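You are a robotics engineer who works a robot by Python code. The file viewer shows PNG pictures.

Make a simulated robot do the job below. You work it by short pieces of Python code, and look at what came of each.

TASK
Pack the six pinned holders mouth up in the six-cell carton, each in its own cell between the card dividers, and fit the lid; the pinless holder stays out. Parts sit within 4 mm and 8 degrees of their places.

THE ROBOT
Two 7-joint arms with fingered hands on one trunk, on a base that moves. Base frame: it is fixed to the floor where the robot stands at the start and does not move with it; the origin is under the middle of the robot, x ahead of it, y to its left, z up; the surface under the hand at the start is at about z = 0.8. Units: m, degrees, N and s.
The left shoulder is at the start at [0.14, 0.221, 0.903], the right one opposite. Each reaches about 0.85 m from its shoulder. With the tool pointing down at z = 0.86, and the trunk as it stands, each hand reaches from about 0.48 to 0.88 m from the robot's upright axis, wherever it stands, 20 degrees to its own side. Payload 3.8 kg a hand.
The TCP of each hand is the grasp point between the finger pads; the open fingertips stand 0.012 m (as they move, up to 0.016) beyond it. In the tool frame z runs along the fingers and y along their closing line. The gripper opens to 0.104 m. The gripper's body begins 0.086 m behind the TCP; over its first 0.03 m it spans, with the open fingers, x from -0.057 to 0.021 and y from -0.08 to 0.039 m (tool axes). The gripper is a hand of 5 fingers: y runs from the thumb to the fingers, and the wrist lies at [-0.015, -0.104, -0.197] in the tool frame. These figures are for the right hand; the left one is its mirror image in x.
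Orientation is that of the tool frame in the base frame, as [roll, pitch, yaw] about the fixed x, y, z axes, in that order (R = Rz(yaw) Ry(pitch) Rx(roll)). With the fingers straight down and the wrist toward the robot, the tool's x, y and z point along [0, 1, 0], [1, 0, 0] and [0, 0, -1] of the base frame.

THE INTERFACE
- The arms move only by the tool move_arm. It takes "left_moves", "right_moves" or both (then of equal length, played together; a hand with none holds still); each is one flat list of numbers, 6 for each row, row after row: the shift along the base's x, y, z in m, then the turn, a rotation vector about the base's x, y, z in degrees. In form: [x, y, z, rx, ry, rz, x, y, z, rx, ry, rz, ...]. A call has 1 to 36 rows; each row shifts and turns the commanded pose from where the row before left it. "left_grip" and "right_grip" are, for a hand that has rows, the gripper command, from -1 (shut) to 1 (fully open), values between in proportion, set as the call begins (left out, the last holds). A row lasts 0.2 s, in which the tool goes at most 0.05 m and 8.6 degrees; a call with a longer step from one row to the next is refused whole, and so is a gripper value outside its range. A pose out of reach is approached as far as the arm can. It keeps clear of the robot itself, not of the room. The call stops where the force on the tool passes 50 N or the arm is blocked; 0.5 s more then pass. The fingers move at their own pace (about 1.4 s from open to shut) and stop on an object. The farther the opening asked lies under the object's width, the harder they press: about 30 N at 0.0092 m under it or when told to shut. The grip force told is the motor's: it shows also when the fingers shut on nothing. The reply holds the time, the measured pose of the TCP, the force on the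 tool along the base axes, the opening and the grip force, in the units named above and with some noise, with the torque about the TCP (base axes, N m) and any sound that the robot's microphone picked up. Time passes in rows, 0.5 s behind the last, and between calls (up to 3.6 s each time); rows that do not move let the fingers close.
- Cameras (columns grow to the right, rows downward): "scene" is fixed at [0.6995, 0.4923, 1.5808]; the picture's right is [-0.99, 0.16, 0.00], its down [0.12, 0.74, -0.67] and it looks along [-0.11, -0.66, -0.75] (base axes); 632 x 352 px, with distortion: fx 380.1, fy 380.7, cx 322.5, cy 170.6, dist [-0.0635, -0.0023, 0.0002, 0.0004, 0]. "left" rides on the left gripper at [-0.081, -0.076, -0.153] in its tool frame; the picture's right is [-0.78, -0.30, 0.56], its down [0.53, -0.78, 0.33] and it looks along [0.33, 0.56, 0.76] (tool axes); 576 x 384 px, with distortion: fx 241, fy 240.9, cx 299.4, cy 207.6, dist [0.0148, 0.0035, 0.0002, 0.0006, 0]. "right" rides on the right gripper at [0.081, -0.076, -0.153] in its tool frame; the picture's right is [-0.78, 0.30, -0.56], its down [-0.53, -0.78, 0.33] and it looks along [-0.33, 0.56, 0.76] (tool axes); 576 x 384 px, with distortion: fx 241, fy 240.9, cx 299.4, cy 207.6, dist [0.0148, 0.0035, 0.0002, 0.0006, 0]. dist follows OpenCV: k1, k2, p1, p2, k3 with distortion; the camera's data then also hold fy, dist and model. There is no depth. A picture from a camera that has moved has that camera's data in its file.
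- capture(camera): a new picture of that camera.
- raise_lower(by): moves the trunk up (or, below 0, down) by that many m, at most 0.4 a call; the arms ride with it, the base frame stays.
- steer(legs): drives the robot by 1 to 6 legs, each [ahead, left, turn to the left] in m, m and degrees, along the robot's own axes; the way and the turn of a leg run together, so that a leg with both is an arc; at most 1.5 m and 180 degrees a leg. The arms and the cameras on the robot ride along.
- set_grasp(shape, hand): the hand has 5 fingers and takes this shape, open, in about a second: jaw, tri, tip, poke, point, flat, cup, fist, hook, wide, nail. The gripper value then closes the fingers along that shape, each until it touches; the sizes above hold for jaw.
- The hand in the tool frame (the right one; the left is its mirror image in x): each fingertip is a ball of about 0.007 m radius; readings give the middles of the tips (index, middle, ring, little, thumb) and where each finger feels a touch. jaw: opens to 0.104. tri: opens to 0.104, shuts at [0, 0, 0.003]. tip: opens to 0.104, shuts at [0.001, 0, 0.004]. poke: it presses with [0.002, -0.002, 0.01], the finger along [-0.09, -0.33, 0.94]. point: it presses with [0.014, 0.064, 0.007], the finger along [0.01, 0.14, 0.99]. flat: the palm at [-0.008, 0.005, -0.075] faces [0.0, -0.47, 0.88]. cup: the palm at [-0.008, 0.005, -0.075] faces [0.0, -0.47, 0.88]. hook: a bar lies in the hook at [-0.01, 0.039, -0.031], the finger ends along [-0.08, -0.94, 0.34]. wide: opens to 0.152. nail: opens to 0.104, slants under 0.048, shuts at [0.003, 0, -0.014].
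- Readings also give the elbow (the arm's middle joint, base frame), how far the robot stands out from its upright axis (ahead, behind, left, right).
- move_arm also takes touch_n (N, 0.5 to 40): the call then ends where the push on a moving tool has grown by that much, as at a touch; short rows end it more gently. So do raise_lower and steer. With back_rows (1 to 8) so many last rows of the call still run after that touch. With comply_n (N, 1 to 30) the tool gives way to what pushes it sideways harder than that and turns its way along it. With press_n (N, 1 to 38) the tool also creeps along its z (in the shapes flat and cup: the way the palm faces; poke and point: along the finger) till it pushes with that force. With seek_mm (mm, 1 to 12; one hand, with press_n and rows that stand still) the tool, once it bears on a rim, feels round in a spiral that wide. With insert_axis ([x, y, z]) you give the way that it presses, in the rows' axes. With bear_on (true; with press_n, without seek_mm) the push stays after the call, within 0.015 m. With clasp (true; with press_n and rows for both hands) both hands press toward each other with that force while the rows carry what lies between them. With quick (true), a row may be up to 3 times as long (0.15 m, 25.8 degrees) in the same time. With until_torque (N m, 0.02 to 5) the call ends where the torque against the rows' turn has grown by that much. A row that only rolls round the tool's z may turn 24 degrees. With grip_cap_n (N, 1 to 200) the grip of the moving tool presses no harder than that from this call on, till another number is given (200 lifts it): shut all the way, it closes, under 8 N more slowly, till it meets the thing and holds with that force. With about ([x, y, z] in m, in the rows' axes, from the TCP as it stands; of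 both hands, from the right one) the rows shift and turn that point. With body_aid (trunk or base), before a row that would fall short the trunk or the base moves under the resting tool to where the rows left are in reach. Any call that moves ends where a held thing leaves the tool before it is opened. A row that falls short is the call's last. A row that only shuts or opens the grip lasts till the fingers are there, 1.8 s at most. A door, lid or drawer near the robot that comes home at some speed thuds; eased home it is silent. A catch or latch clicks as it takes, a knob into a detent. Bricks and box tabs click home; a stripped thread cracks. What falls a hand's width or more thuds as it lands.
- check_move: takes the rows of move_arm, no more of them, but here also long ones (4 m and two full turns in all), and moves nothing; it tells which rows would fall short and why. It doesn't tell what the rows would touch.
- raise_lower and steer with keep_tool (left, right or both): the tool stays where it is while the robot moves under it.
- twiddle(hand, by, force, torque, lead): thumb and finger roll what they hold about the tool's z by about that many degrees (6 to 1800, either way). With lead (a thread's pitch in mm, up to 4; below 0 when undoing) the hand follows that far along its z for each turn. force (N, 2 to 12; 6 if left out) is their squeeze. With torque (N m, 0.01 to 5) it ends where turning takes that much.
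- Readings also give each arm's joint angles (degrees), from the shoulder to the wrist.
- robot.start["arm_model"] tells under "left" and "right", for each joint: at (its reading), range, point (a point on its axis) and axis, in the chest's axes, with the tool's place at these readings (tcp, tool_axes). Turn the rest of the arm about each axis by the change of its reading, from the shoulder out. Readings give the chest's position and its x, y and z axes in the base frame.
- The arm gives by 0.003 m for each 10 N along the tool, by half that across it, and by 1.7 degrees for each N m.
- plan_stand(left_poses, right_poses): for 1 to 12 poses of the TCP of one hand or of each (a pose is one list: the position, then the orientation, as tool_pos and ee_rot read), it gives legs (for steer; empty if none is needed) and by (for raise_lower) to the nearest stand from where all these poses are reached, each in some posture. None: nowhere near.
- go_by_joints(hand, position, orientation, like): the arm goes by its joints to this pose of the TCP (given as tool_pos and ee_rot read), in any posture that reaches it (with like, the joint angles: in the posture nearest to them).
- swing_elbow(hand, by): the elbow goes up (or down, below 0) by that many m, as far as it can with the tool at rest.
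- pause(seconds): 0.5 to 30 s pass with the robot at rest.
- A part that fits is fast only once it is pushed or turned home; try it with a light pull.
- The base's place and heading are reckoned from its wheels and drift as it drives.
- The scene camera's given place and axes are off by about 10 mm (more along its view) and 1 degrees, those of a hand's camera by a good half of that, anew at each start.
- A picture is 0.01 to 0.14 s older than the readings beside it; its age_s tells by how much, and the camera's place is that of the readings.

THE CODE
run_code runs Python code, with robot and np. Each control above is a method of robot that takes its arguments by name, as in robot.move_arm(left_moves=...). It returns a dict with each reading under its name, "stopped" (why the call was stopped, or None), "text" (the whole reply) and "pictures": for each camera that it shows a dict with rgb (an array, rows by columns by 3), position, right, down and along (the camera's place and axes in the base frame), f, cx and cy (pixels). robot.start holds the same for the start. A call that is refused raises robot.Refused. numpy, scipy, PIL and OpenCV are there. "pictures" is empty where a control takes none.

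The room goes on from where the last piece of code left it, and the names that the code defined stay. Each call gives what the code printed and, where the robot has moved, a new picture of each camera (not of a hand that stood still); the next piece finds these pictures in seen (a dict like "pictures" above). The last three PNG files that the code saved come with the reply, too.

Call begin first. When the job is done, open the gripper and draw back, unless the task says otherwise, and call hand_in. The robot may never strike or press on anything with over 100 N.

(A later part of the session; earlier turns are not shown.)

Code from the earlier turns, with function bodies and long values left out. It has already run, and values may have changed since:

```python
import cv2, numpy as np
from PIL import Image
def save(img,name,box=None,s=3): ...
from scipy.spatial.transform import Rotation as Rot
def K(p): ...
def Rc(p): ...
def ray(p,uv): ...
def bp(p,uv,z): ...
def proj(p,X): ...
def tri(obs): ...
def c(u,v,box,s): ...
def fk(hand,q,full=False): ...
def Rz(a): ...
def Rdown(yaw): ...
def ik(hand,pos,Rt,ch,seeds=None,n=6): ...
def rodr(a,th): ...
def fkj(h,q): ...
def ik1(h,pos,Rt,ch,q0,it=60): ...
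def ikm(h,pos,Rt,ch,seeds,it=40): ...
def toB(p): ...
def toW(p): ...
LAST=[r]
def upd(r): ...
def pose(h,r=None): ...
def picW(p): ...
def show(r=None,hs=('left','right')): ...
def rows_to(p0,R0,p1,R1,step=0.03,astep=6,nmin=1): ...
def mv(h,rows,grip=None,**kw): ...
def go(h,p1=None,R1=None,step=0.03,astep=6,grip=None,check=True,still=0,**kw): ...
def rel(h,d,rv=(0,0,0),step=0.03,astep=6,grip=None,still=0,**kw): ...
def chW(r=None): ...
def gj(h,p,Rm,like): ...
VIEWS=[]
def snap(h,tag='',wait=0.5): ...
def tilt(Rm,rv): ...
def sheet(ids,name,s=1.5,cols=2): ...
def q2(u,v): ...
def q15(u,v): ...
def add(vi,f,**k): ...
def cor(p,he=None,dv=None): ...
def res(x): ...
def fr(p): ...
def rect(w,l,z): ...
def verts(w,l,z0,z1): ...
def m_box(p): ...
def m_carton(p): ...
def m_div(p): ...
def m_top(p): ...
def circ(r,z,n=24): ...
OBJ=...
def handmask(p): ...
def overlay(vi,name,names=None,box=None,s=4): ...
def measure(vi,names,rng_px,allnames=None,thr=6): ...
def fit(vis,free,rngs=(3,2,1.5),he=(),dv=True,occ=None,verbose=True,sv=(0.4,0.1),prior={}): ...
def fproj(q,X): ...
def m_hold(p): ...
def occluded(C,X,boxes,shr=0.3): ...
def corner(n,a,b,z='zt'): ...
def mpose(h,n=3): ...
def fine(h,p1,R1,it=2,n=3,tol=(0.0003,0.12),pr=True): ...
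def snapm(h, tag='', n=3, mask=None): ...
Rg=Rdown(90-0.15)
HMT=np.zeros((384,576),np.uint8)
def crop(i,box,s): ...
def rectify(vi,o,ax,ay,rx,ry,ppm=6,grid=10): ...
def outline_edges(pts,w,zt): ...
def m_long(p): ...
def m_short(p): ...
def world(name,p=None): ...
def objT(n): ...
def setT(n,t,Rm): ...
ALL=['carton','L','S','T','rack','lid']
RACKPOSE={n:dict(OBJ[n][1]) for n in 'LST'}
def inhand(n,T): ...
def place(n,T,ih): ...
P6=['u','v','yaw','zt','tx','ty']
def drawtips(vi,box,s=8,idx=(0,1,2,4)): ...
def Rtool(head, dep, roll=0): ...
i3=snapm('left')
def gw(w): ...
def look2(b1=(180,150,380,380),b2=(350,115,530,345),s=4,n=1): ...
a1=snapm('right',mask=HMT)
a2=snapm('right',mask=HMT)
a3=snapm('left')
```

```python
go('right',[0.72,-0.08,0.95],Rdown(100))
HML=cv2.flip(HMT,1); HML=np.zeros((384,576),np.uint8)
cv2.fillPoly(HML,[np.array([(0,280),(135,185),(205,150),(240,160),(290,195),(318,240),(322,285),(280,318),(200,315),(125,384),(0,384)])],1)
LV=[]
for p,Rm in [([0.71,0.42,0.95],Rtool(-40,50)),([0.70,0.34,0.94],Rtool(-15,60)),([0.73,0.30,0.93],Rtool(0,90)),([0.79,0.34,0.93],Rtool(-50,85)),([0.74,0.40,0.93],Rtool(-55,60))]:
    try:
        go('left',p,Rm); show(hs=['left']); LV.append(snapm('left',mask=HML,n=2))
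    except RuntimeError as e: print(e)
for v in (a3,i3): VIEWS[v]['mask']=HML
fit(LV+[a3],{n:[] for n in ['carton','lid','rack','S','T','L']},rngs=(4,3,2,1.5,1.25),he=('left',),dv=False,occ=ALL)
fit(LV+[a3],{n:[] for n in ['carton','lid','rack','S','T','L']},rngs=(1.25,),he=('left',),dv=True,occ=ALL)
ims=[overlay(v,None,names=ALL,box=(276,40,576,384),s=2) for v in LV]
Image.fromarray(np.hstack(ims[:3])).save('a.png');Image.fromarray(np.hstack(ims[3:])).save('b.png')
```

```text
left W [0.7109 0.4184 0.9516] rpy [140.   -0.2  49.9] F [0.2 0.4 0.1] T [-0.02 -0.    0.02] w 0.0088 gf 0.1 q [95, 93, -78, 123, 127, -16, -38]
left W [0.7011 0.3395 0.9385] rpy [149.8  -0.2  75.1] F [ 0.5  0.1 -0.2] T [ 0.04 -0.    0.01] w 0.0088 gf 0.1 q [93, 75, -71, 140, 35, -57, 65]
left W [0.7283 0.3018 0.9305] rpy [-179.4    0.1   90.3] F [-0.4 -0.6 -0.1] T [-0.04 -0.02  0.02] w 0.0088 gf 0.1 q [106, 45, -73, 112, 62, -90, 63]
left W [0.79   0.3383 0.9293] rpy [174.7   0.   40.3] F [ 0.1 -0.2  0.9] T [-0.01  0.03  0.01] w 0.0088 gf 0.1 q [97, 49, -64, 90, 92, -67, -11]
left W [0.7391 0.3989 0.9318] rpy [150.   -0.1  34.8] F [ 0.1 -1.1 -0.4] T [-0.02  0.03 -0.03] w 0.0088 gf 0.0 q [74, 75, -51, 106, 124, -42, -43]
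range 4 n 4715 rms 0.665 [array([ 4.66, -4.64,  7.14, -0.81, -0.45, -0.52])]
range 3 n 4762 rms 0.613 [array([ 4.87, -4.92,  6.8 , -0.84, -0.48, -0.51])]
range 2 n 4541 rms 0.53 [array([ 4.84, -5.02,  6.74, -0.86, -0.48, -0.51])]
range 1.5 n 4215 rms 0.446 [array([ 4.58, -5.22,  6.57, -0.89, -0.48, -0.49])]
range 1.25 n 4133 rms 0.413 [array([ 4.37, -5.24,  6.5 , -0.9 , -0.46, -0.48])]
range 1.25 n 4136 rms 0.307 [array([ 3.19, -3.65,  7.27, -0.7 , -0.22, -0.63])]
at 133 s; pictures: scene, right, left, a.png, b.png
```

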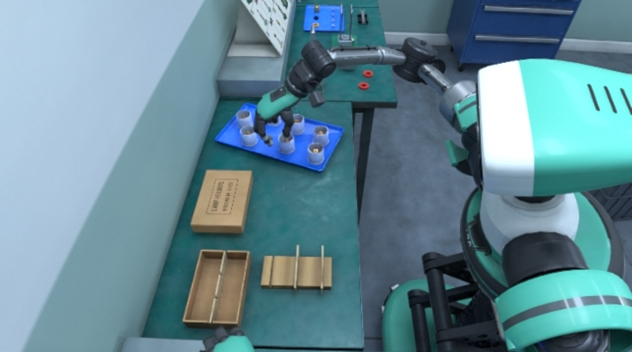

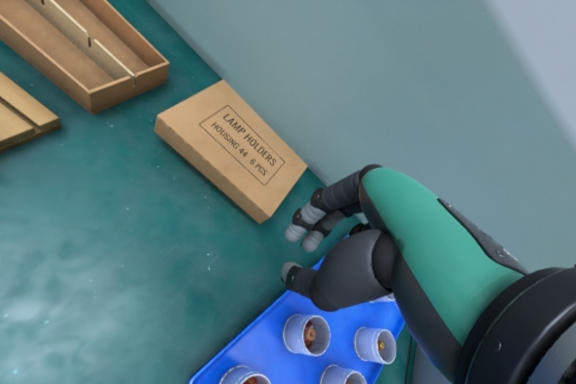

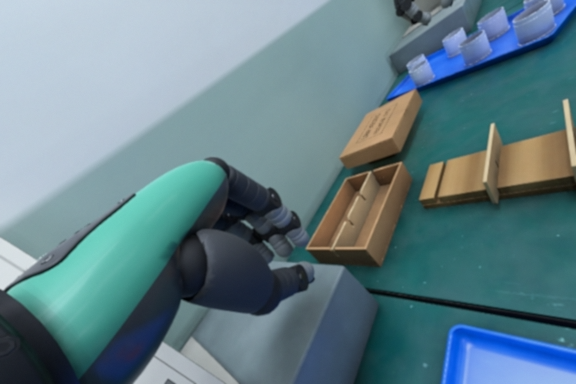

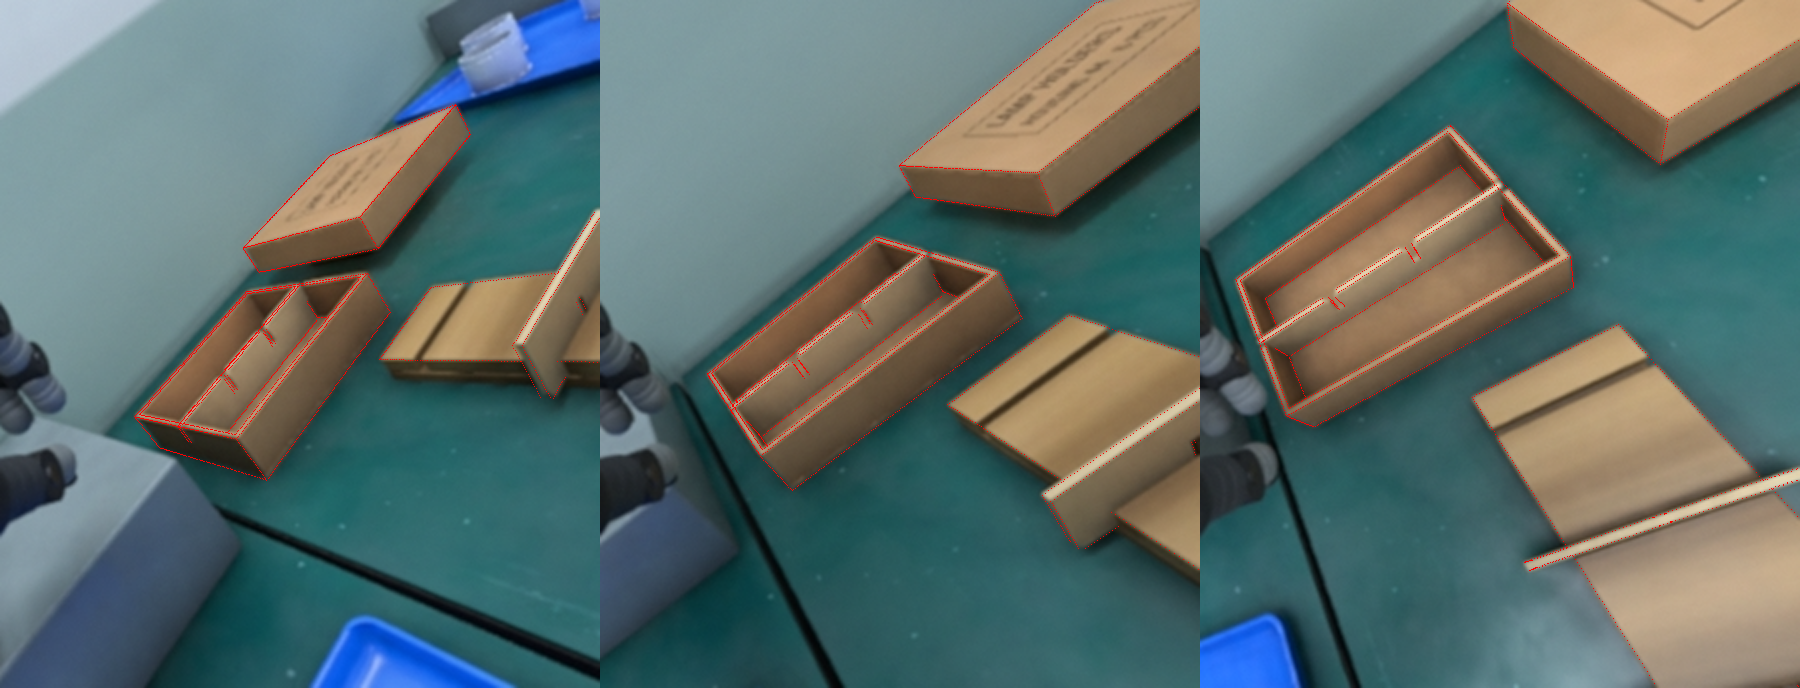

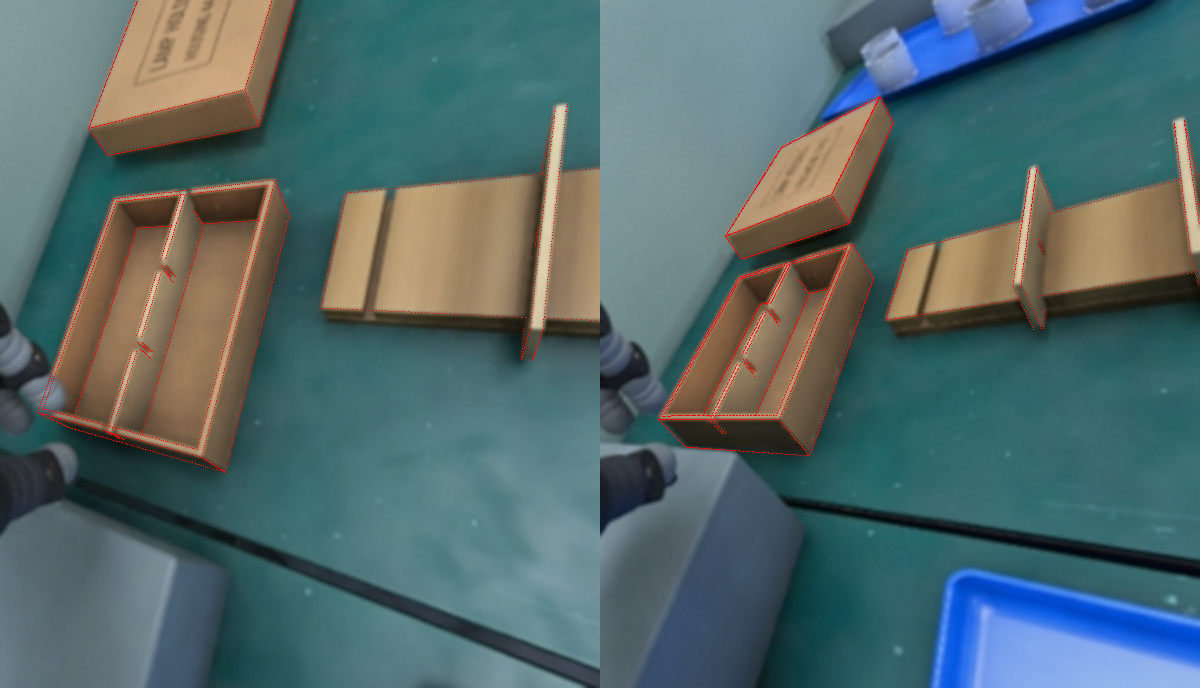

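```python
go('right',[0.68,0.10,0.92],Rdown(92)); go('right',[0.660,0.218,0.875],Rg,grip=gw(0.018))
fine('right',[0.6597,0.218,0.862],Rg,it=1,n=2)
r=rel('right',[0,0,-0.031],step=0.005,touch_n=3); show(hs=['right'])
fine('right',[0.6597,0.218,0.8312],Rg,it=1,n=2)
r=rel('right',[0,0,0],grip=-1,grip_cap_n=5,still=6); show(hs=['right']); print(r['right_fingertips'],r['right_mean force'])
G0=mpose('right',3); show(hs=['right']); print(mpose.F)
g0=snapm('right',mask=HMT,n=1); l0=snapm('left',mask=HML,n=1)
r=rel('right',[0,0,0.004],step=0.002)
seq=[];seql=[]
for k in range(3):
    r=upd(robot.pause(seconds=6)); print(r['right_grip_width'],r['right_gripper_force'],[r['right_fingertips'][m] for m in (0,1,4)],r.get('right_touch'))
    seq.append(snapm('right',mask=HMT,n=1)); seql.append(snapm('left',mask=HML,n=1))
Image.fromarray(np.vstack([np.hstack([crop(i,(240,200,340,300),4) for i in [g0]+seq]),np.hstack([crop(i,(450,105,530,215),5) for i in [l0]+seql])])).save('a.png')
```

```text
fine right [659.5806 216.8299 863.05  ] err mm [ 0.12  1.17 -1.05] deg [0.3  0.1  0.15] F [-0.34  0.45  0.15  0.   -0.01  0.  ]
right W [0.6581 0.2169 0.8309] rpy [179.9   0.3  89.7] F [ 0.5  0.1 -0.8] T [-0.01 -0.   -0.03] w 0.0163 gf 0.0 q [101, 24, -86, 115, 49, -94, 88]
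fine right [661.5597 218.773  832.75  ] err mm [-1.86 -0.77 -1.55] deg [-0.2  -0.   -0.35] F [-0.25 -0.3  -0.3   0.    0.    0.  ]
right W [0.6616 0.2188 0.8331] rpy [180.   -0.2  90.2] F [ 0.2 -0.8  0.6] T [-0.    0.02 -0.03] w 0.0 gf 5.2 q [101, 24, -86, 114, 50, -93, 88]
  >> right_touch: [[0.0104, -0.0009, 0.0048], [-0.0078, -0.0008, 0.0043], -, -, [0.0001, -0.0038, 0.0029]]
[[0.0099, 0.0048, 0.0045], [-0.0083, 0.005, 0.0042], [-0.0249, -0.0054, -0.0637], [-0.0367, -0.0063, -0.0697], [0.0006, -0.0096, 0.0032]] [0.24, -0.22, 0.03]
right W [0.6616 0.2188 0.8331] rpy [180.   -0.2  90.2] F [ 0.8 -0.7 -0.4] T [-0.01 -0.03 -0.01] w 0.0 gf 5.1 q [101, 24, -86, 114, 50, -93, 88]
  >> right_touch: [[0.0102, -0.0005, 0.005], [-0.0083, -0.001, 0.0038], -, -, [0.0, -0.0037, 0.0033]]
[ 0.4128 -0.3981 -0.1667 -0.0158 -0.0063  0.0067]
0.0 5.0 [[0.0099, 0.0048, 0.0045], [-0.0082, 0.0066, 0.0034], [0.0006, -0.0096, 0.0032]] [[0.01, -0.001, 0.0046], [-0.0078, -0.0009, 0.0034], None, None, [-0.0002, -0.0039, 0.0029]]
0.0 4.8 [[0.0099, 0.0048, 0.0045], [-0.0091, 0.0042, 0.0035], [-0.0006, -0.01, 0.0032]] [[0.0103, -0.0007, 0.005], [-0.0086, -0.0006, 0.0029], None, None, [0.0014, -0.0047, 0.0029]]
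0.0 5.5 [[0.0099, 0.0048, 0.0045], [-0.0078, 0.0045, 0.0039], [0.0008, -0.0081, 0.0027]] [[0.0104, -0.0007, 0.0053], [-0.0083, -0.001, 0.0035], None, None, [0.0011, -0.0042, 0.004]]
at 170 s; pictures: scene, right, a.png
```

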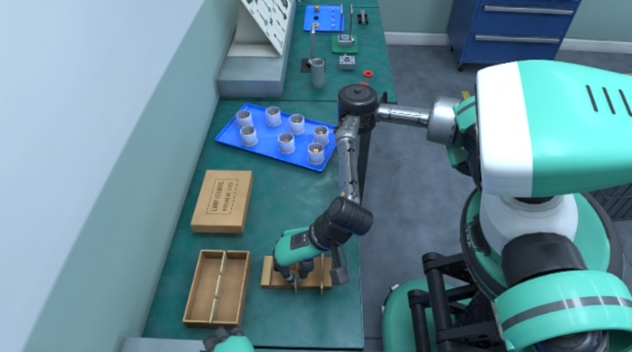

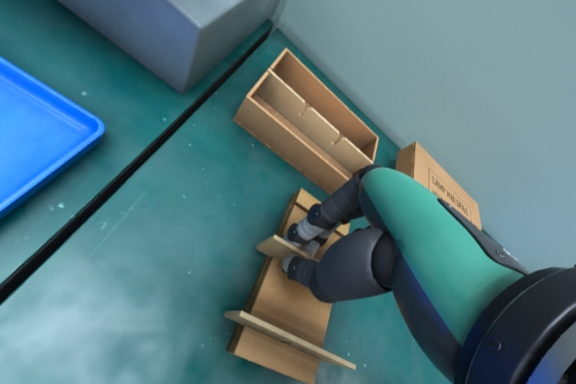

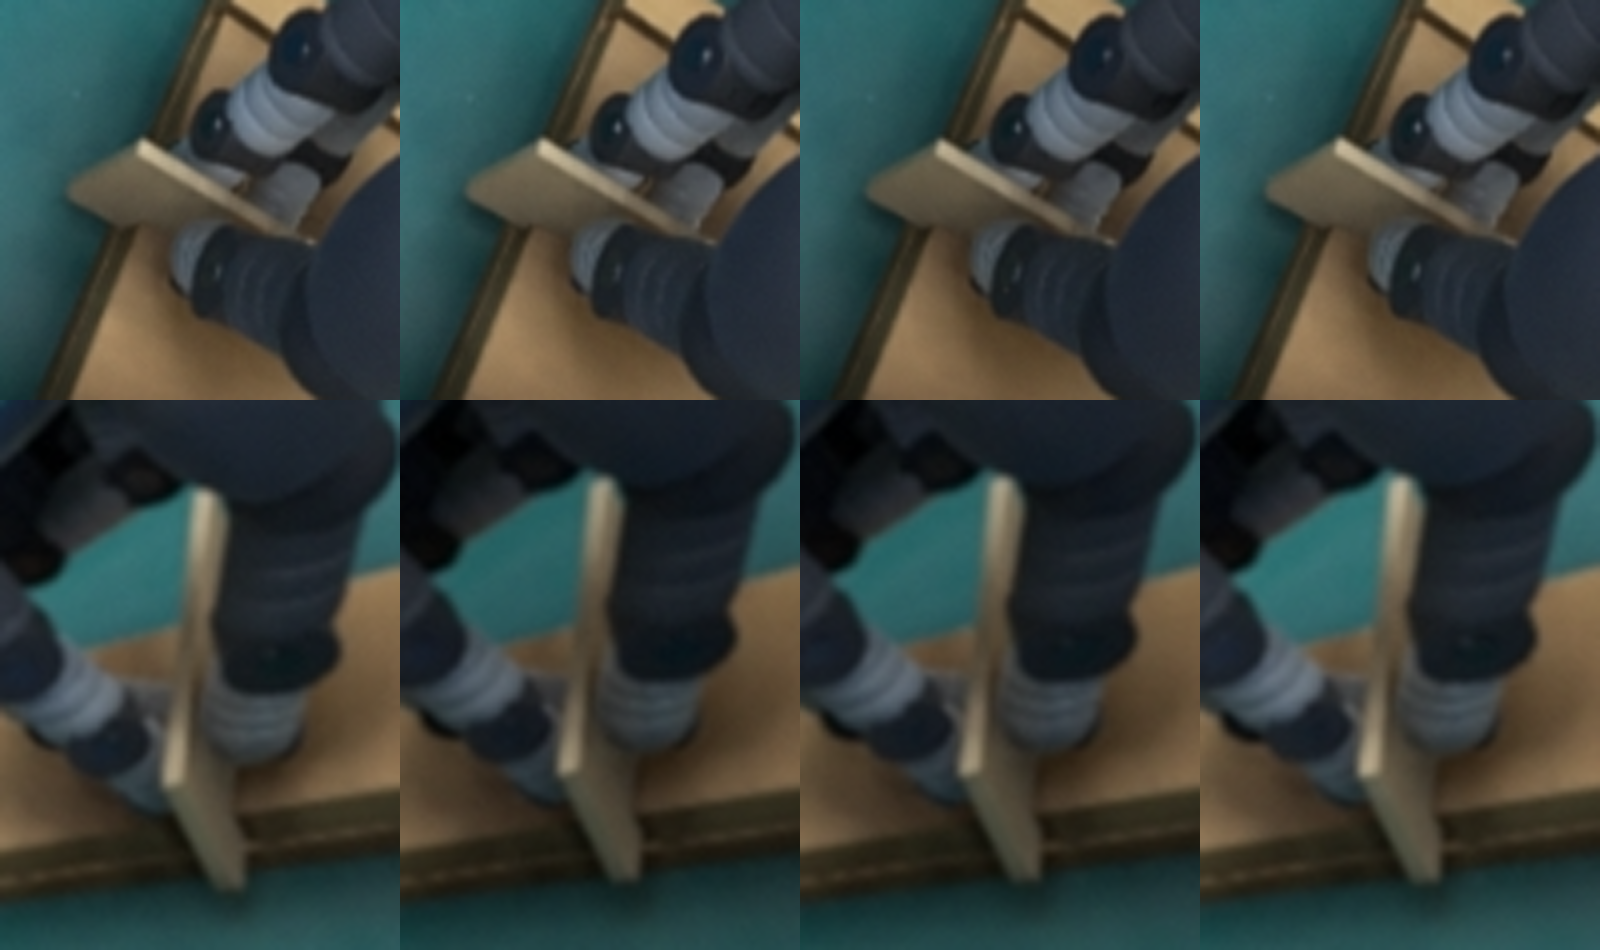

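```python
def polymask(shape,polys):
    m=np.zeros(shape,np.uint8)
    for p_ in polys: cv2.fillPoly(m,[np.array(p_,np.int32)],1)
    return m
def hand_spheres(T,tips):
    # coarse model of the right hand (tool frame), for masking in other cameras
    S_=[]
    def cap(a,b,r0,r1,n=8):
        for t in np.linspace(0,1,n): S_.append((np.array(a)*(1-t)+np.array(b)*t,r0*(1-t)+r1*t))
    for k in (0,1):
        t=np.array(tips[k]); k1=np.array([t[0],t[1]*0.55+0.028,-0.022]); k2=np.array([t[0],0.035,-0.07])
        cap(t,k1,.0085,.011); cap(k1,k2,.011,.014)
    t=np.array(tips[4]); cap(t,[0,t[1]*0.6-0.012,-0.025],.009,.012); cap([0,t[1]*0.6-0.012,-0.025],[-.005,-0.035,-0.09],.012,.022)
    cap([-.02,0.01,-0.075],[-.015,-0.1,-0.2],.04,.045); cap([-.015,-0.06,-0.15],[.085,-0.08,-0.16],.025,.028)
    return [(T[0]+T[1]@p_,r_) for p_,r_ in S_]
def othermask(vi,T,tips,base=None):
    q=cor(VIEWS[vi]); m=np.zeros(VIEWS[vi]['rgb'].shape[:2],np.uint8) if base is None else base.copy()
    for X,r_ in hand_spheres(T,tips):
        d=X-q['position']
        if d@q['along']<0.05: continue
        d/=np.linalg.norm(d);a=np.cross(d,[0,0,1]);a/=np.linalg.norm(a);b=np.cross(d,a);th=np.linspace(0,2*np.pi,16)[:,None]
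        cv2.fillPoly(m,[np.clip(fproj(q,X+r_*(np.cos(th)*a+np.sin(th)*b)),-2000,2000).round().astype(np.int32)],1)
    VIEWS[vi]['mask']=m
def quiet(f,*a,**k):
    import io,contextlib
    with contextlib.redirect_stdout(io.StringIO()): return f(*a,**k)
def heldfit(n,ri,li,ih,static=('carton','rack','L'),rngs=(2.5,1.5,1.25,1.25),occ=None):
    T=VIEWS[ri]['tool']; place(n,T,ih); othermask(li,T,VIEWS[ri]['tips'],HML); occ=occ or ALL
    quiet(fit,[ri,li],{s_:[] for s_ in static},rngs=(2,1.25),occ=occ)
    fit([ri,li],{n:P6},rngs=rngs,dv=False,occ=occ,verbose=False)
    ih=inhand(n,T); print('   in hand',(ih[0]*1000).round(2),Rot.from_matrix(Rdown(90)@ih[1]).as_rotvec(degrees=True).round(2),'TCP',(T[0]*1000).round(2))
    return ih
OBJ['S'][1].update(RACKPOSE['S'],h=32.8); ihS=inhand('S',G0)
ihS=heldfit('S',g0,l0,ihS)
for a,b in zip(seq,seql): ihS=heldfit('S',a,b,ihS)
rel('right',[0,0,0.0035],step=0.002)
for k in range(2):
    r=mv('right',[np.r_[toB([0,d,0]),0,0,0] for d in (0.012,-0.012,-0.012,0.012,0.012,-0.012)]); show(hs=['right'])
    upd(robot.pause(seconds=4))
    a,b=snapm('right',mask=HMT,n=2),snapm('left',n=1); ihS=heldfit('S',a,b,ihS)
Image.fromarray(np.hstack([overlay(a,None,names=ALL,box=(220,190,370,330),s=5),overlay(b,None,names=ALL,box=(410,90,560,230),s=5)])).save('a.png')
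```

```text
S {'u': 658.01, 'v': 196.4, 'yaw': -1.24, 'zt': 844.91, 'tx': -1.75, 'ty': 0.93, 'w': 3.1, 'h': 32.8}
   in hand [-22.38  -3.66 -11.89] [-1.94  0.95 -1.45] TCP [661.6  218.83 833.1 ]
S {'u': 657.09, 'v': 196.76, 'yaw': -1.97, 'zt': 847.94, 'tx': -1.12, 'ty': 0.92, 'w': 3.1, 'h': 32.8}
   in hand [-23.42  -3.93 -11.12] [-1.3   0.94 -2.17] TCP [660.93 220.23 836.9 ]
S {'u': 657.72, 'v': 196.77, 'yaw': -1.07, 'zt': 847.74, 'tx': -1.28, 'ty': 0.63, 'w': 3.1, 'h': 32.8}
   in hand [-23.41  -3.29 -10.92] [-1.47  0.64 -1.27] TCP [660.93 220.23 836.9 ]
S {'u': 657.56, 'v': 197.02, 'yaw': -1.49, 'zt': 848.07, 'tx': -1.71, 'ty': 0.9, 'w': 3.1, 'h': 32.8}
   in hand [-23.06  -3.47 -11.25] [-1.9   0.92 -1.69] TCP [660.95 220.13 836.9 ]
right W [0.6606 0.2199 0.8407] rpy [179.9  -0.3  90.2] F [1.2 0.3 0. ] T [ 0.03 -0.01 -0.06] w 0.0 gf 5.0 q [102, 24, -85, 114, 50, -94, 88]
  >> right_touch: [[0.0102, -0.0011, 0.005], [-0.0084, -0.0006, 0.0043], -, -, [0.0007, -0.0032, 0.0035]]
S {'u': 659.21, 'v': 197.46, 'yaw': 1.1, 'zt': 850.56, 'tx': -0.02, 'ty': 0.3, 'w': 3.1, 'h': 32.8}
   in hand [-22.91  -1.67 -10.04] [-0.22  0.3   0.9 ] TCP [660.8  220.41 840.6 ]
right W [0.6604 0.2183 0.8395] rpy [179.9  -0.3  90.2] F [ 0.1  0.8 -0.1] T [ 0.   -0.02 -0.04] w 0.0 gf 5.1 q [102, 24, -85, 115, 50, -94, 88]
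  >> right_touch: [[0.0097, -0.0013, 0.0052], [-0.0086, -0.0003, 0.0043], -, -, [0.0011, -0.0042, 0.003]]
S {'u': 659.18, 'v': 196.53, 'yaw': 1.14, 'zt': 850.32, 'tx': 0.7, 'ty': -0.03, 'w': 3.1, 'h': 32.8}
   in hand [-22.09  -1.61 -11.4 ] [ 0.5  -0.02  0.94] TCP [660.71 218.67 839.  ]
at 185 s; pictures: scene, right, a.png
```

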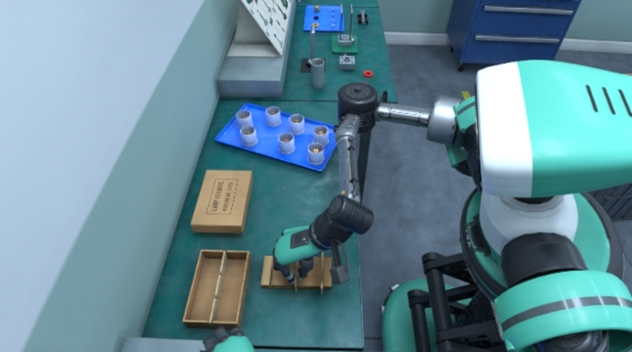

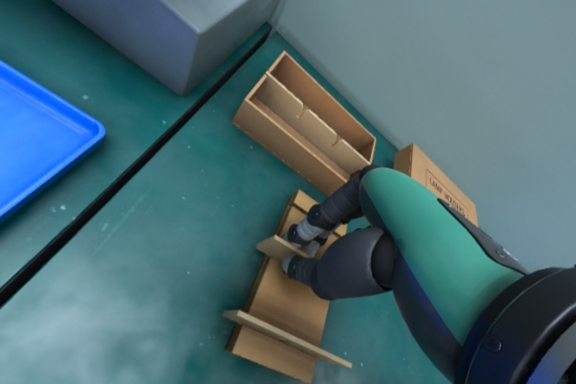

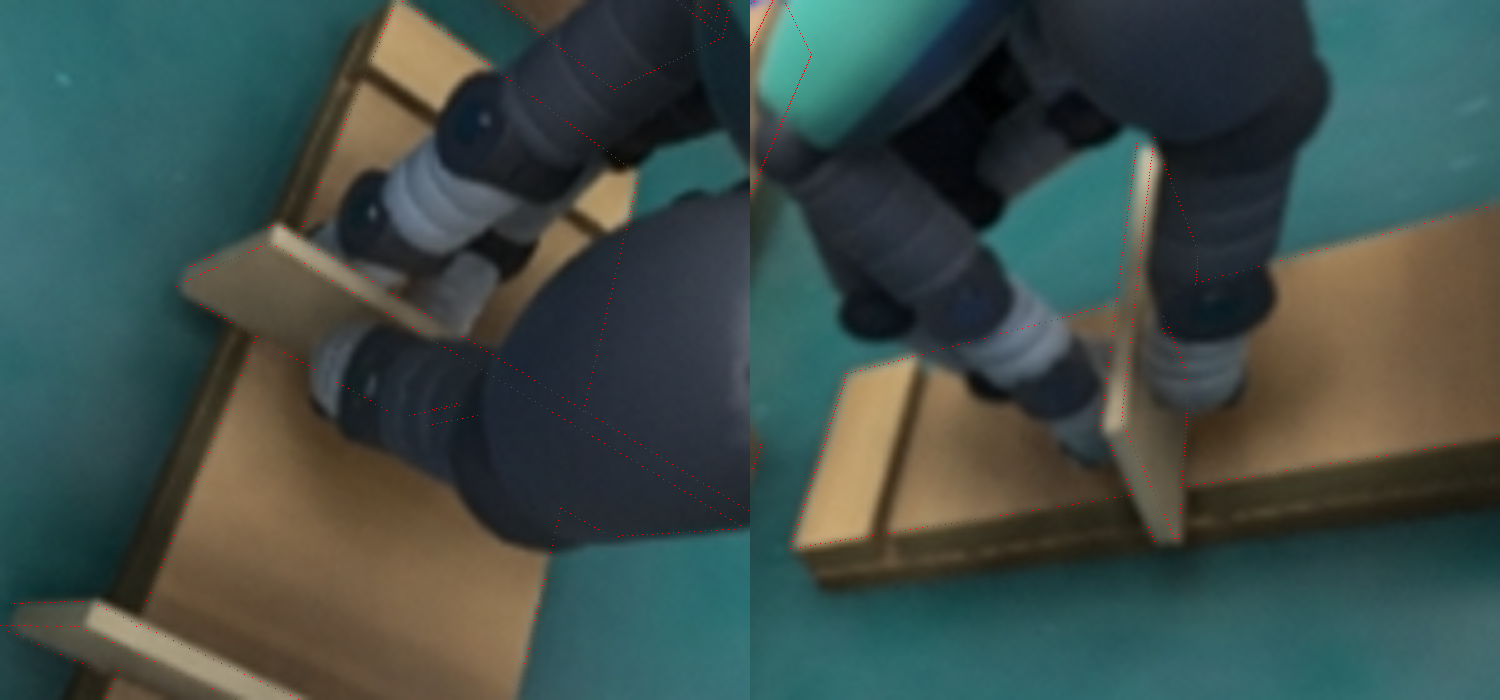

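```python
ref=VIEWS[a]['rgb'].copy(); refi=a
Rp=Rdown(180)
print(robot.check_move(right_moves=[float(x) for x in np.r_[toB([0,0,.03]),0,0,0,toB([.138,0,0]),0,0,90,toB([0,0,-.04]),0,0,0]])['text'])
r=rel('right',[0,0,0.031],step=0.006); show(hs=['right'])
k1=snapm('right',mask=HMT,n=1)
def held(h='right'):
    t=LAST[0].get(h+'_touch'); return t is not None and t[4] is not None and t[0] is not None
print(held())
if held():
    r=rel('right',[0.06,0,0],[0,0,45],step=0.008,astep=4); show(hs=['right'])
    k2=snapm('right',mask=HMT,n=1)
    Image.fromarray(np.hstack([crop(i,(240,200,340,300),5) for i in [refi,k1,k2]])).save('a.png')
```

```text
every row is in reach
right fingertips at the last pose, as now bent (base frame): [[0.816, 0.076, 0.825], [0.834, 0.073, 0.826], [0.85, 0.061, 0.894], [0.861, 0.057, 0.899], [0.823, 0.061, 0.827]]
right W [0.6608 0.2191 0.8713] rpy [180.   -0.2  90.2] F [ 0.2  0.2 -0.2] T [ 0.04 -0.03 -0.01] w 0.0 gf 4.7 q [104, 24, -82, 114, 54, -96, 86]
  >> right_touch: [[0.0072, -0.002, 0.0043], [-0.0088, -0.0001, 0.0035], -, -, [0.0007, -0.0042, 0.0037]]
True
right W [0.7203 0.2193 0.8717] rpy [-179.9   -0.4  134.6] F [ 0.6  0.5 -0.5] T [ 0.   -0.01  0.02] w 0.0 gf 5.2 q [101, 31, -78, 100, 72, -66, 26]
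  >> right_touch: [[0.0089, -0.0015, 0.0045], [-0.0096, 0.0, 0.0036], -, -, [0.0004, -0.0033, 0.0037]]
at 191 s; pictures: scene, right, a.png
```

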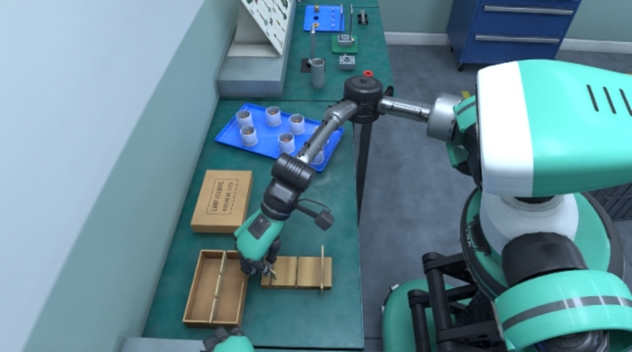

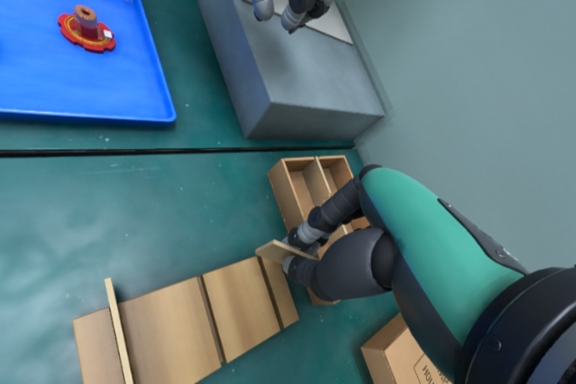

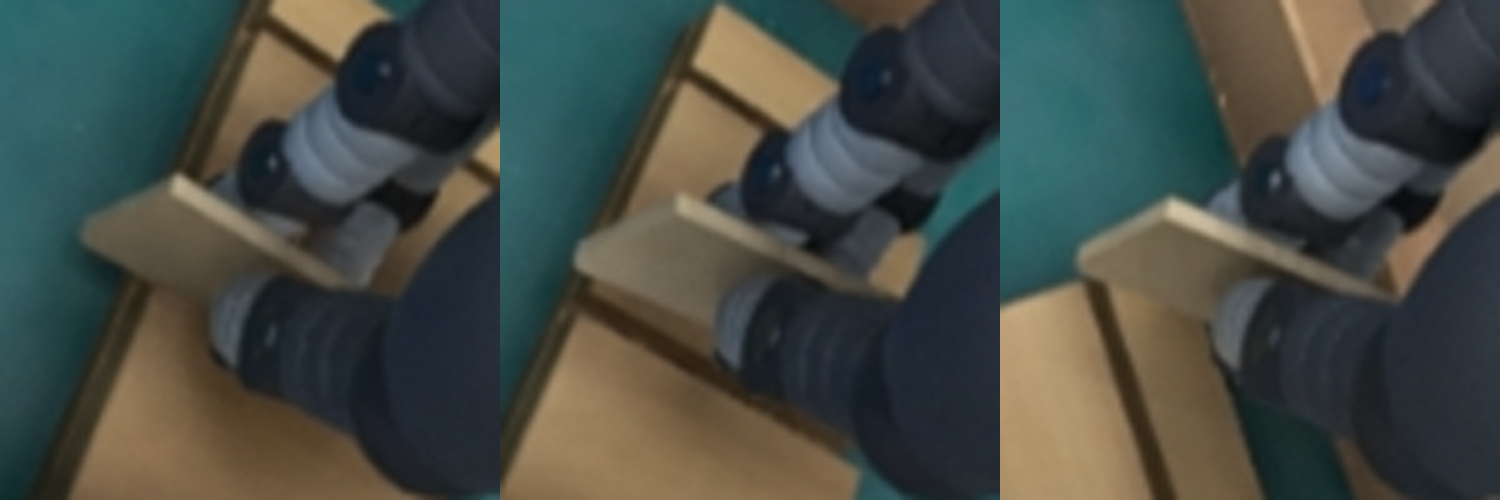

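```python
def snapq(h,mask=None):
    p=picW(robot.capture(camera=h)['pictures'][h]); p['hand']=h
    if h!='scene': p['tool']=pose(h); p['tips']=LAST[0][h+'_fingertips']
    if mask is not None: p['mask']=mask
    VIEWS.append(p); return len(VIEWS)-1
l2=snapq('left'); s2=snapq('scene')
ih=(np.array([-0.0232,-0.0005,-0.009]),Rdown(90).T@Rz(6))
place('S',VIEWS[k2]['tool'],ih)
Image.fromarray(np.hstack([overlay(k2,None,names=ALL,box=(220,190,370,330),s=5),overlay(l2,None,names=ALL,box=(350,100,500,240),s=5)])).save('a.png')
Image.fromarray(np.hstack([crop(l2,(370,120,480,220),8),crop(s2,(220,220,310,320),8)])).save('b.png')
print(LAST[0]['right_fingertips'])
```

```text
[[0.0089, 0.0022, 0.004], [-0.008, 0.0042, 0.0044], [-0.0249, -0.0054, -0.0637], [-0.0367, -0.0063, -0.0697], [0.0002, -0.0102, 0.0026]]
at 191 s; pictures: a.png, b.png
```

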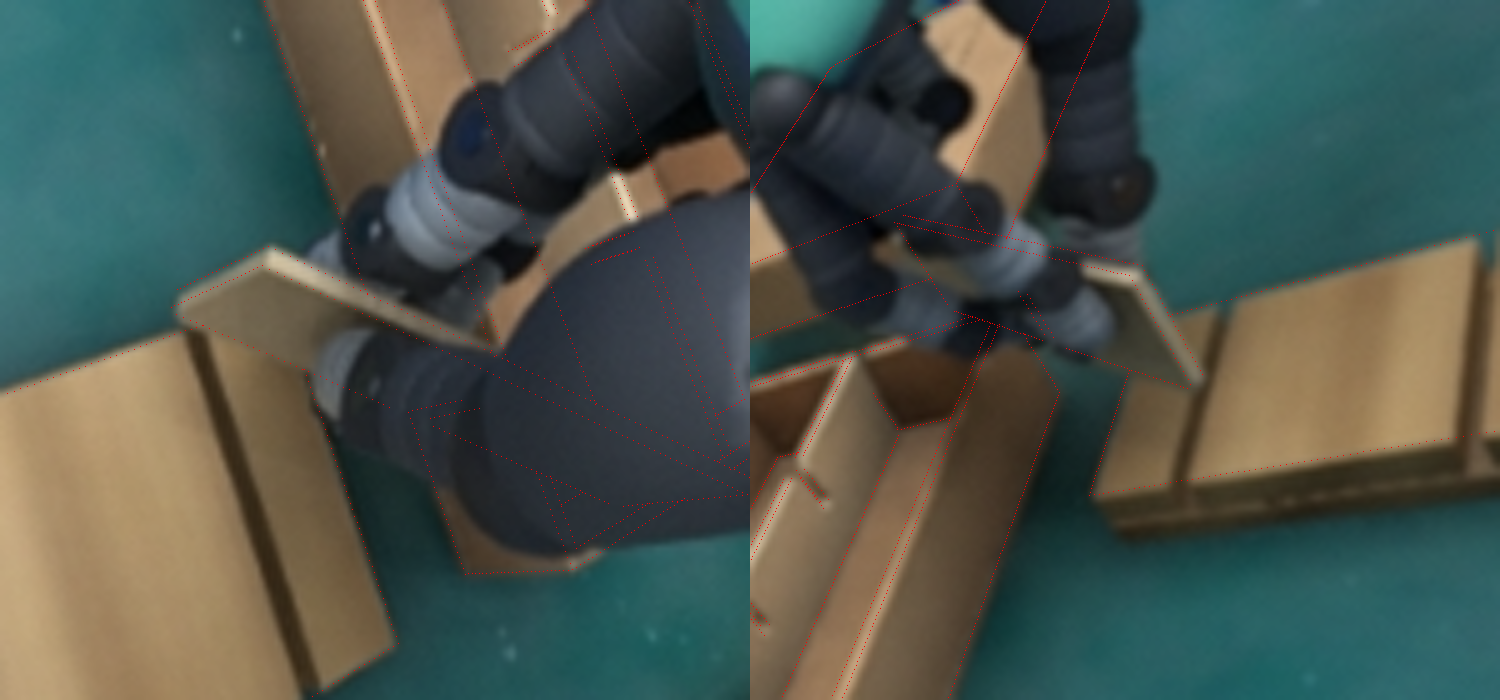

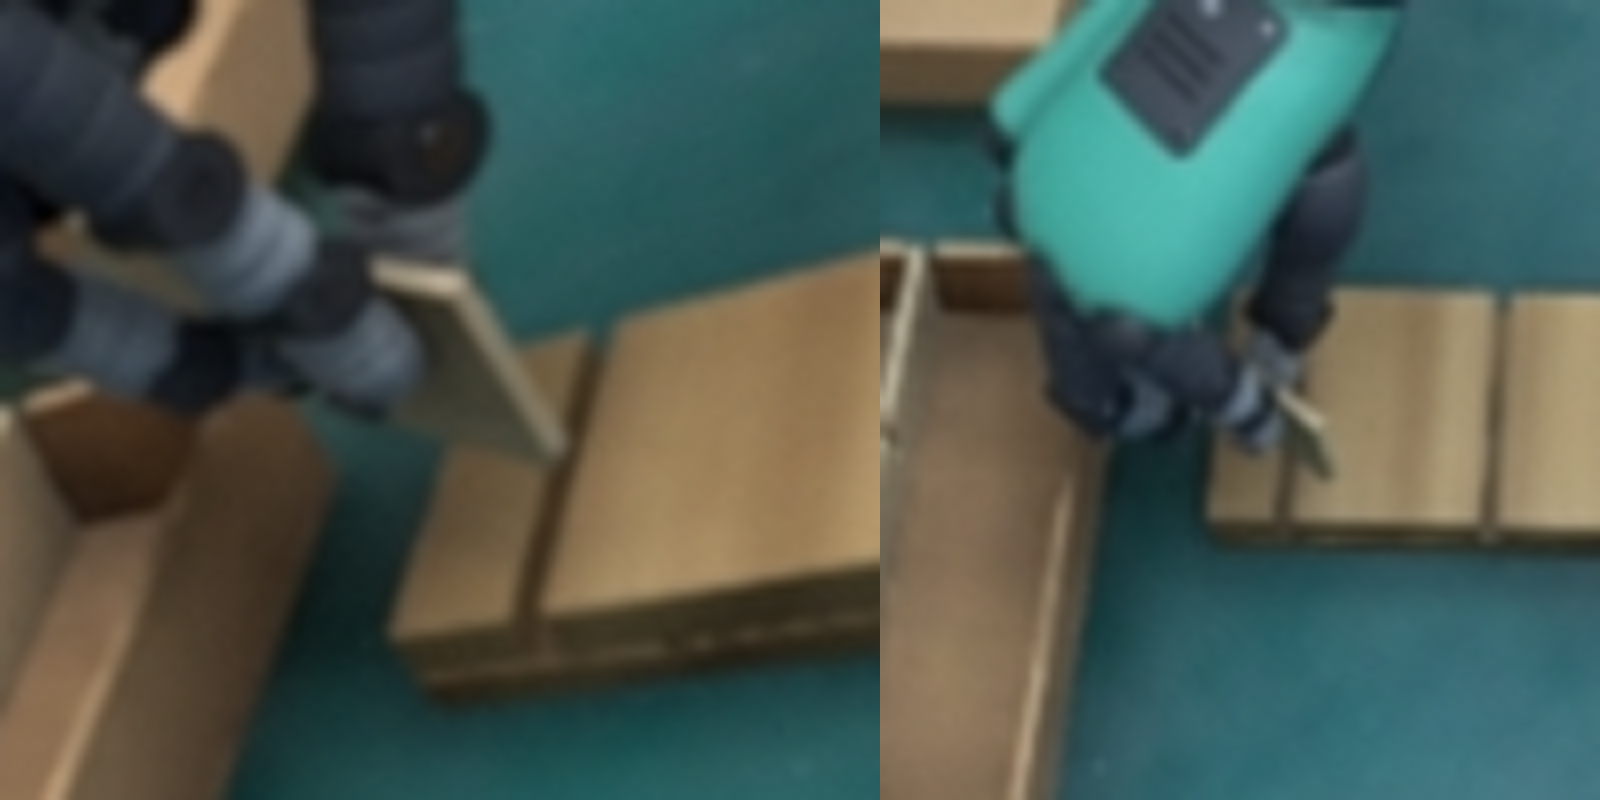

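```python
def heldfit2(n,ri,li,ih,static=('carton','rack','L'),rngs=(2,1.5,1.25),sz=1.0,stx=1.0):
    T=VIEWS[ri]['tool']; place(n,T,ih); vs=[ri]
    if li is not None: othermask(li,T,VIEWS[ri]['tips'],HML); vs.append(li)
    quiet(fit,vs,{s_:[] for s_ in static},rngs=(2,1.25),occ=ALL)
    p=OBJ[n][1]
    fit(vs,{n:P6},rngs=rngs,dv=False,occ=ALL,verbose=False,prior={(n,'zt'):(p['zt'],sz),(n,'tx'):(p['tx'],stx)})
    ih=inhand(n,T); print('   in hand',(ih[0]*1000).round(2),Rot.from_matrix(Rdown(90)@ih[1]).as_rotvec(degrees=True).round(2),'TCP',(T[0]*1000).round(2))
    return ih
HMS=np.zeros((384,576),np.uint8)
cv2.fillPoly(HMS,[np.array([(280,236),(288,224),(305,205),(330,172),(380,158),(445,192),(530,262),(576,262),(576,384),(450,384),(395,300),(325,312),(279,280),(279,258),(290,253),(312,258),(314,252),(295,243)])],1)
VIEWS[k2]['mask']=HMS
ihS=heldfit2('S',k2,l2,ih)
def tcp_for(ih,t,Rm,yaw_only=True):
    Rt=Rm@ih[1].T
    if yaw_only: Rt=Rdown(Rot.from_matrix(Rt).as_euler('xyz',degrees=True)[2])
    return np.array(t)-Rt@ih[0],Rt
CU,CV,CY=821.62,240.15,-0.28
slotR=np.array([821.65,240.65-26])/1000; slotL=np.array([821.65,240.65+26])/1000
pT,RT=tcp_for(ihS,[*slotR,0.877],Rz(90+CY)); print(pT,Rot.from_matrix(RT).as_euler('xyz',degrees=True))
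r=go('right',pT,RT,step=0.008,astep=4,still=2); show(hs=['right'])
k3=snapq('right',HMS); l3=snapq('left')
ihS=heldfit2('S',k3,l3,ihS)
Image.fromarray(np.hstack([overlay(k3,None,names=ALL,box=(220,170,370,330),s=5),overlay(l3,None,names=ALL,box=(290,110,440,270),s=5)])).save('a.png')
Image.fromarray(np.hstack([crop(i,(240,200,340,300),5) for i in [k1,k2,k3]])).save('b.png')
```

```text
S {'u': 738.11, 'v': 203.59, 'yaw': 52.75, 'zt': 879.98, 'tx': 0.26, 'ty': 1.98, 'w': 3.1, 'h': 32.8}
   in hand [-23.91   1.85  -8.66] [-0.29  1.93  8.25] TCP [719.98 219.38 871.5 ]
[0.7977 0.2164 0.8683] [180.       0.     171.4806]
right W [0.7997 0.2155 0.8687] rpy [-180.    0.  172.] F [ 1.   0.2 -0.1] T [-0.    0.02  0.01] w 0.0 gf 5.1 q [100, 15, -70, 60, 99, -73, -42]
  >> right_touch: [[0.0092, -0.0018, 0.0045], [-0.009, -0.0009, 0.0026], -, -, [0.0003, -0.0046, 0.0043]]
S {'u': 822.62, 'v': 213.01, 'yaw': 90.5, 'zt': 877.0, 'tx': 0.08, 'ty': 1.83, 'w': 3.1, 'h': 32.8}
   in hand [-23.04   0.68  -8.3 ] [-0.06  1.84  8.5 ] TCP [799.71 215.55 868.7 ]
at 193 s; pictures: scene, right, a.png, b.png
```

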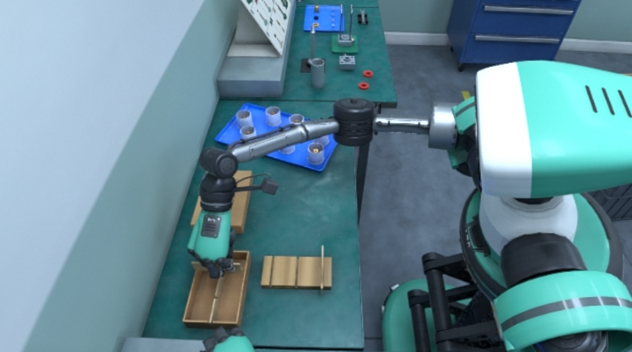

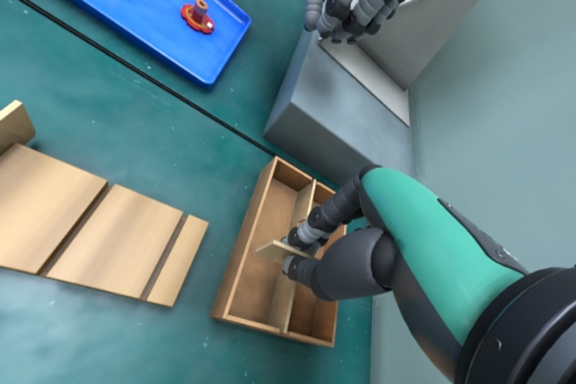

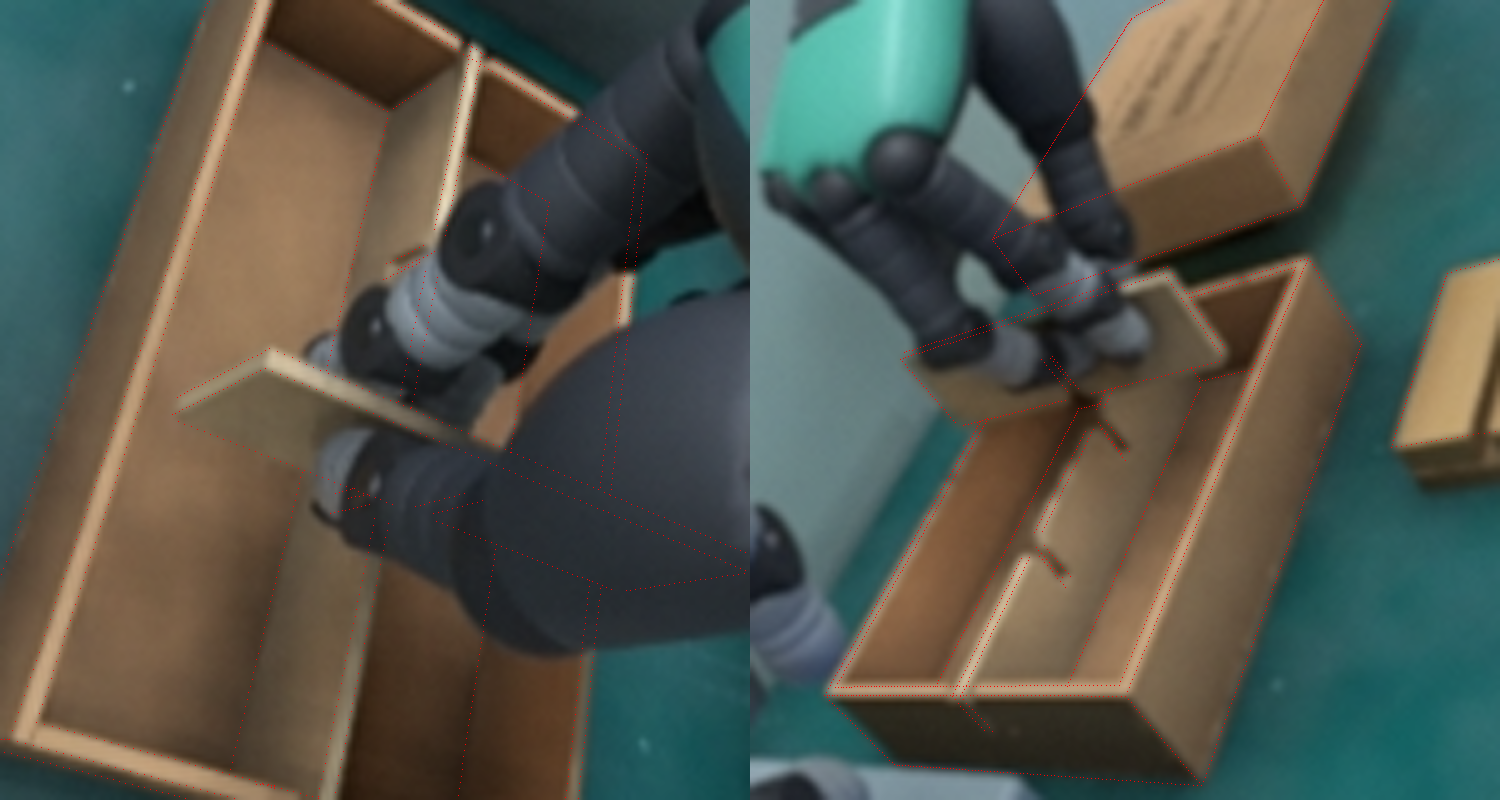

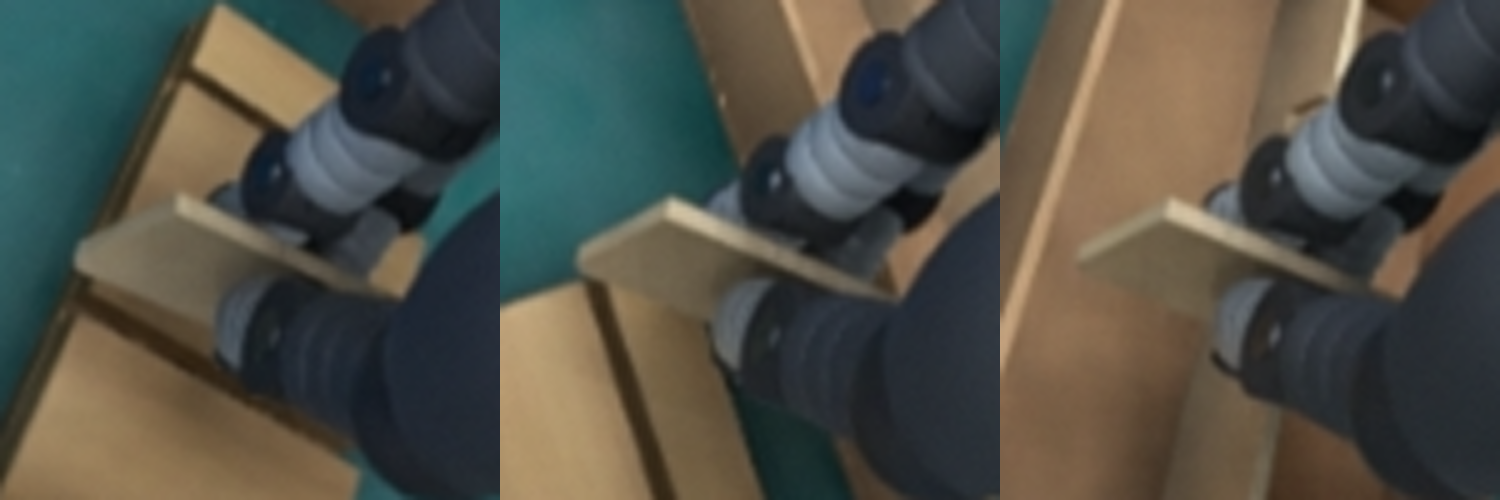

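```python
def lookheld(n,ih,b1=(220,170,370,330),b2=(290,110,440,270),**kw):
    a=snapq('right',HMS); b=snapq('left'); ih=heldfit2(n,a,b,ih,**kw)
    Image.fromarray(np.hstack([overlay(a,None,names=ALL,box=b1,s=5),overlay(b,None,names=ALL,box=b2,s=5)])).save('a.png')
    return ih
r=rel('right',[-0.001,0.0019,-0.005],[0,0,-0.6],step=0.003,still=2); show(hs=['right'])
ihS=lookheld('S',ihS)
p=OBJ['S'][1]; e=np.array([821.65-p['u'],214.65-(p['v']-15.5*np.radians(p['ty']))]); print('err',e)
if np.abs(e).max()<1.6:
    r=rel('right',[e[0]*0.0007,e[1]*0.0007,-0.002],step=0.003)
    r=rel('right',[0,0,-0.012],step=0.003,touch_n=2); show(hs=['right'])
    ihS=lookheld('S',ihS)
```

```text
right W [0.7964 0.2188 0.8634] rpy [180.    0.  171.5] F [ 0.3 -0.7  0.3] T [ 0.    0.03 -0.01] w 0.0 gf 5.7 q [99, 15, -71, 60, 98, -72, -41]
  >> right_touch: [[0.0094, -0.0021, 0.0039], [-0.0093, -0.0006, 0.0028], -, -, [0.0009, -0.0038, 0.0037]]
S {'u': 820.5, 'v': 215.35, 'yaw': 90.49, 'zt': 871.54, 'tx': 0.45, 'ty': 2.44, 'w': 3.1, 'h': 32.8}
   in hand [-24.38   0.17  -8.14] [0.26 2.47 8.99] TCP [796.36 218.79 863.4 ]
err [ 1.151  -0.0418]
right W [0.798  0.2196 0.8492] rpy [180.    0.1 171.4] F [ 0.1 -0.2  1. ] T [-0.03  0.   -0.01] w 0.0 gf 5.1 q [98, 15, -71, 60, 98, -72, -41]
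  >> right_touch: [[0.0088, -0.0031, 0.0039], [-0.0091, 0.0, 0.0029], -, -, [0.002, -0.0039, 0.0043]]
S {'u': 821.82, 'v': 216.07, 'yaw': 90.37, 'zt': 857.53, 'tx': 0.7, 'ty': 3.57, 'w': 3.1, 'h': 32.8}
   in hand [-24.06   0.06  -8.29] [0.52 3.61 8.97] TCP [798.04 219.61 849.2 ]
at 196 s; pictures: scene, right, a.png
```

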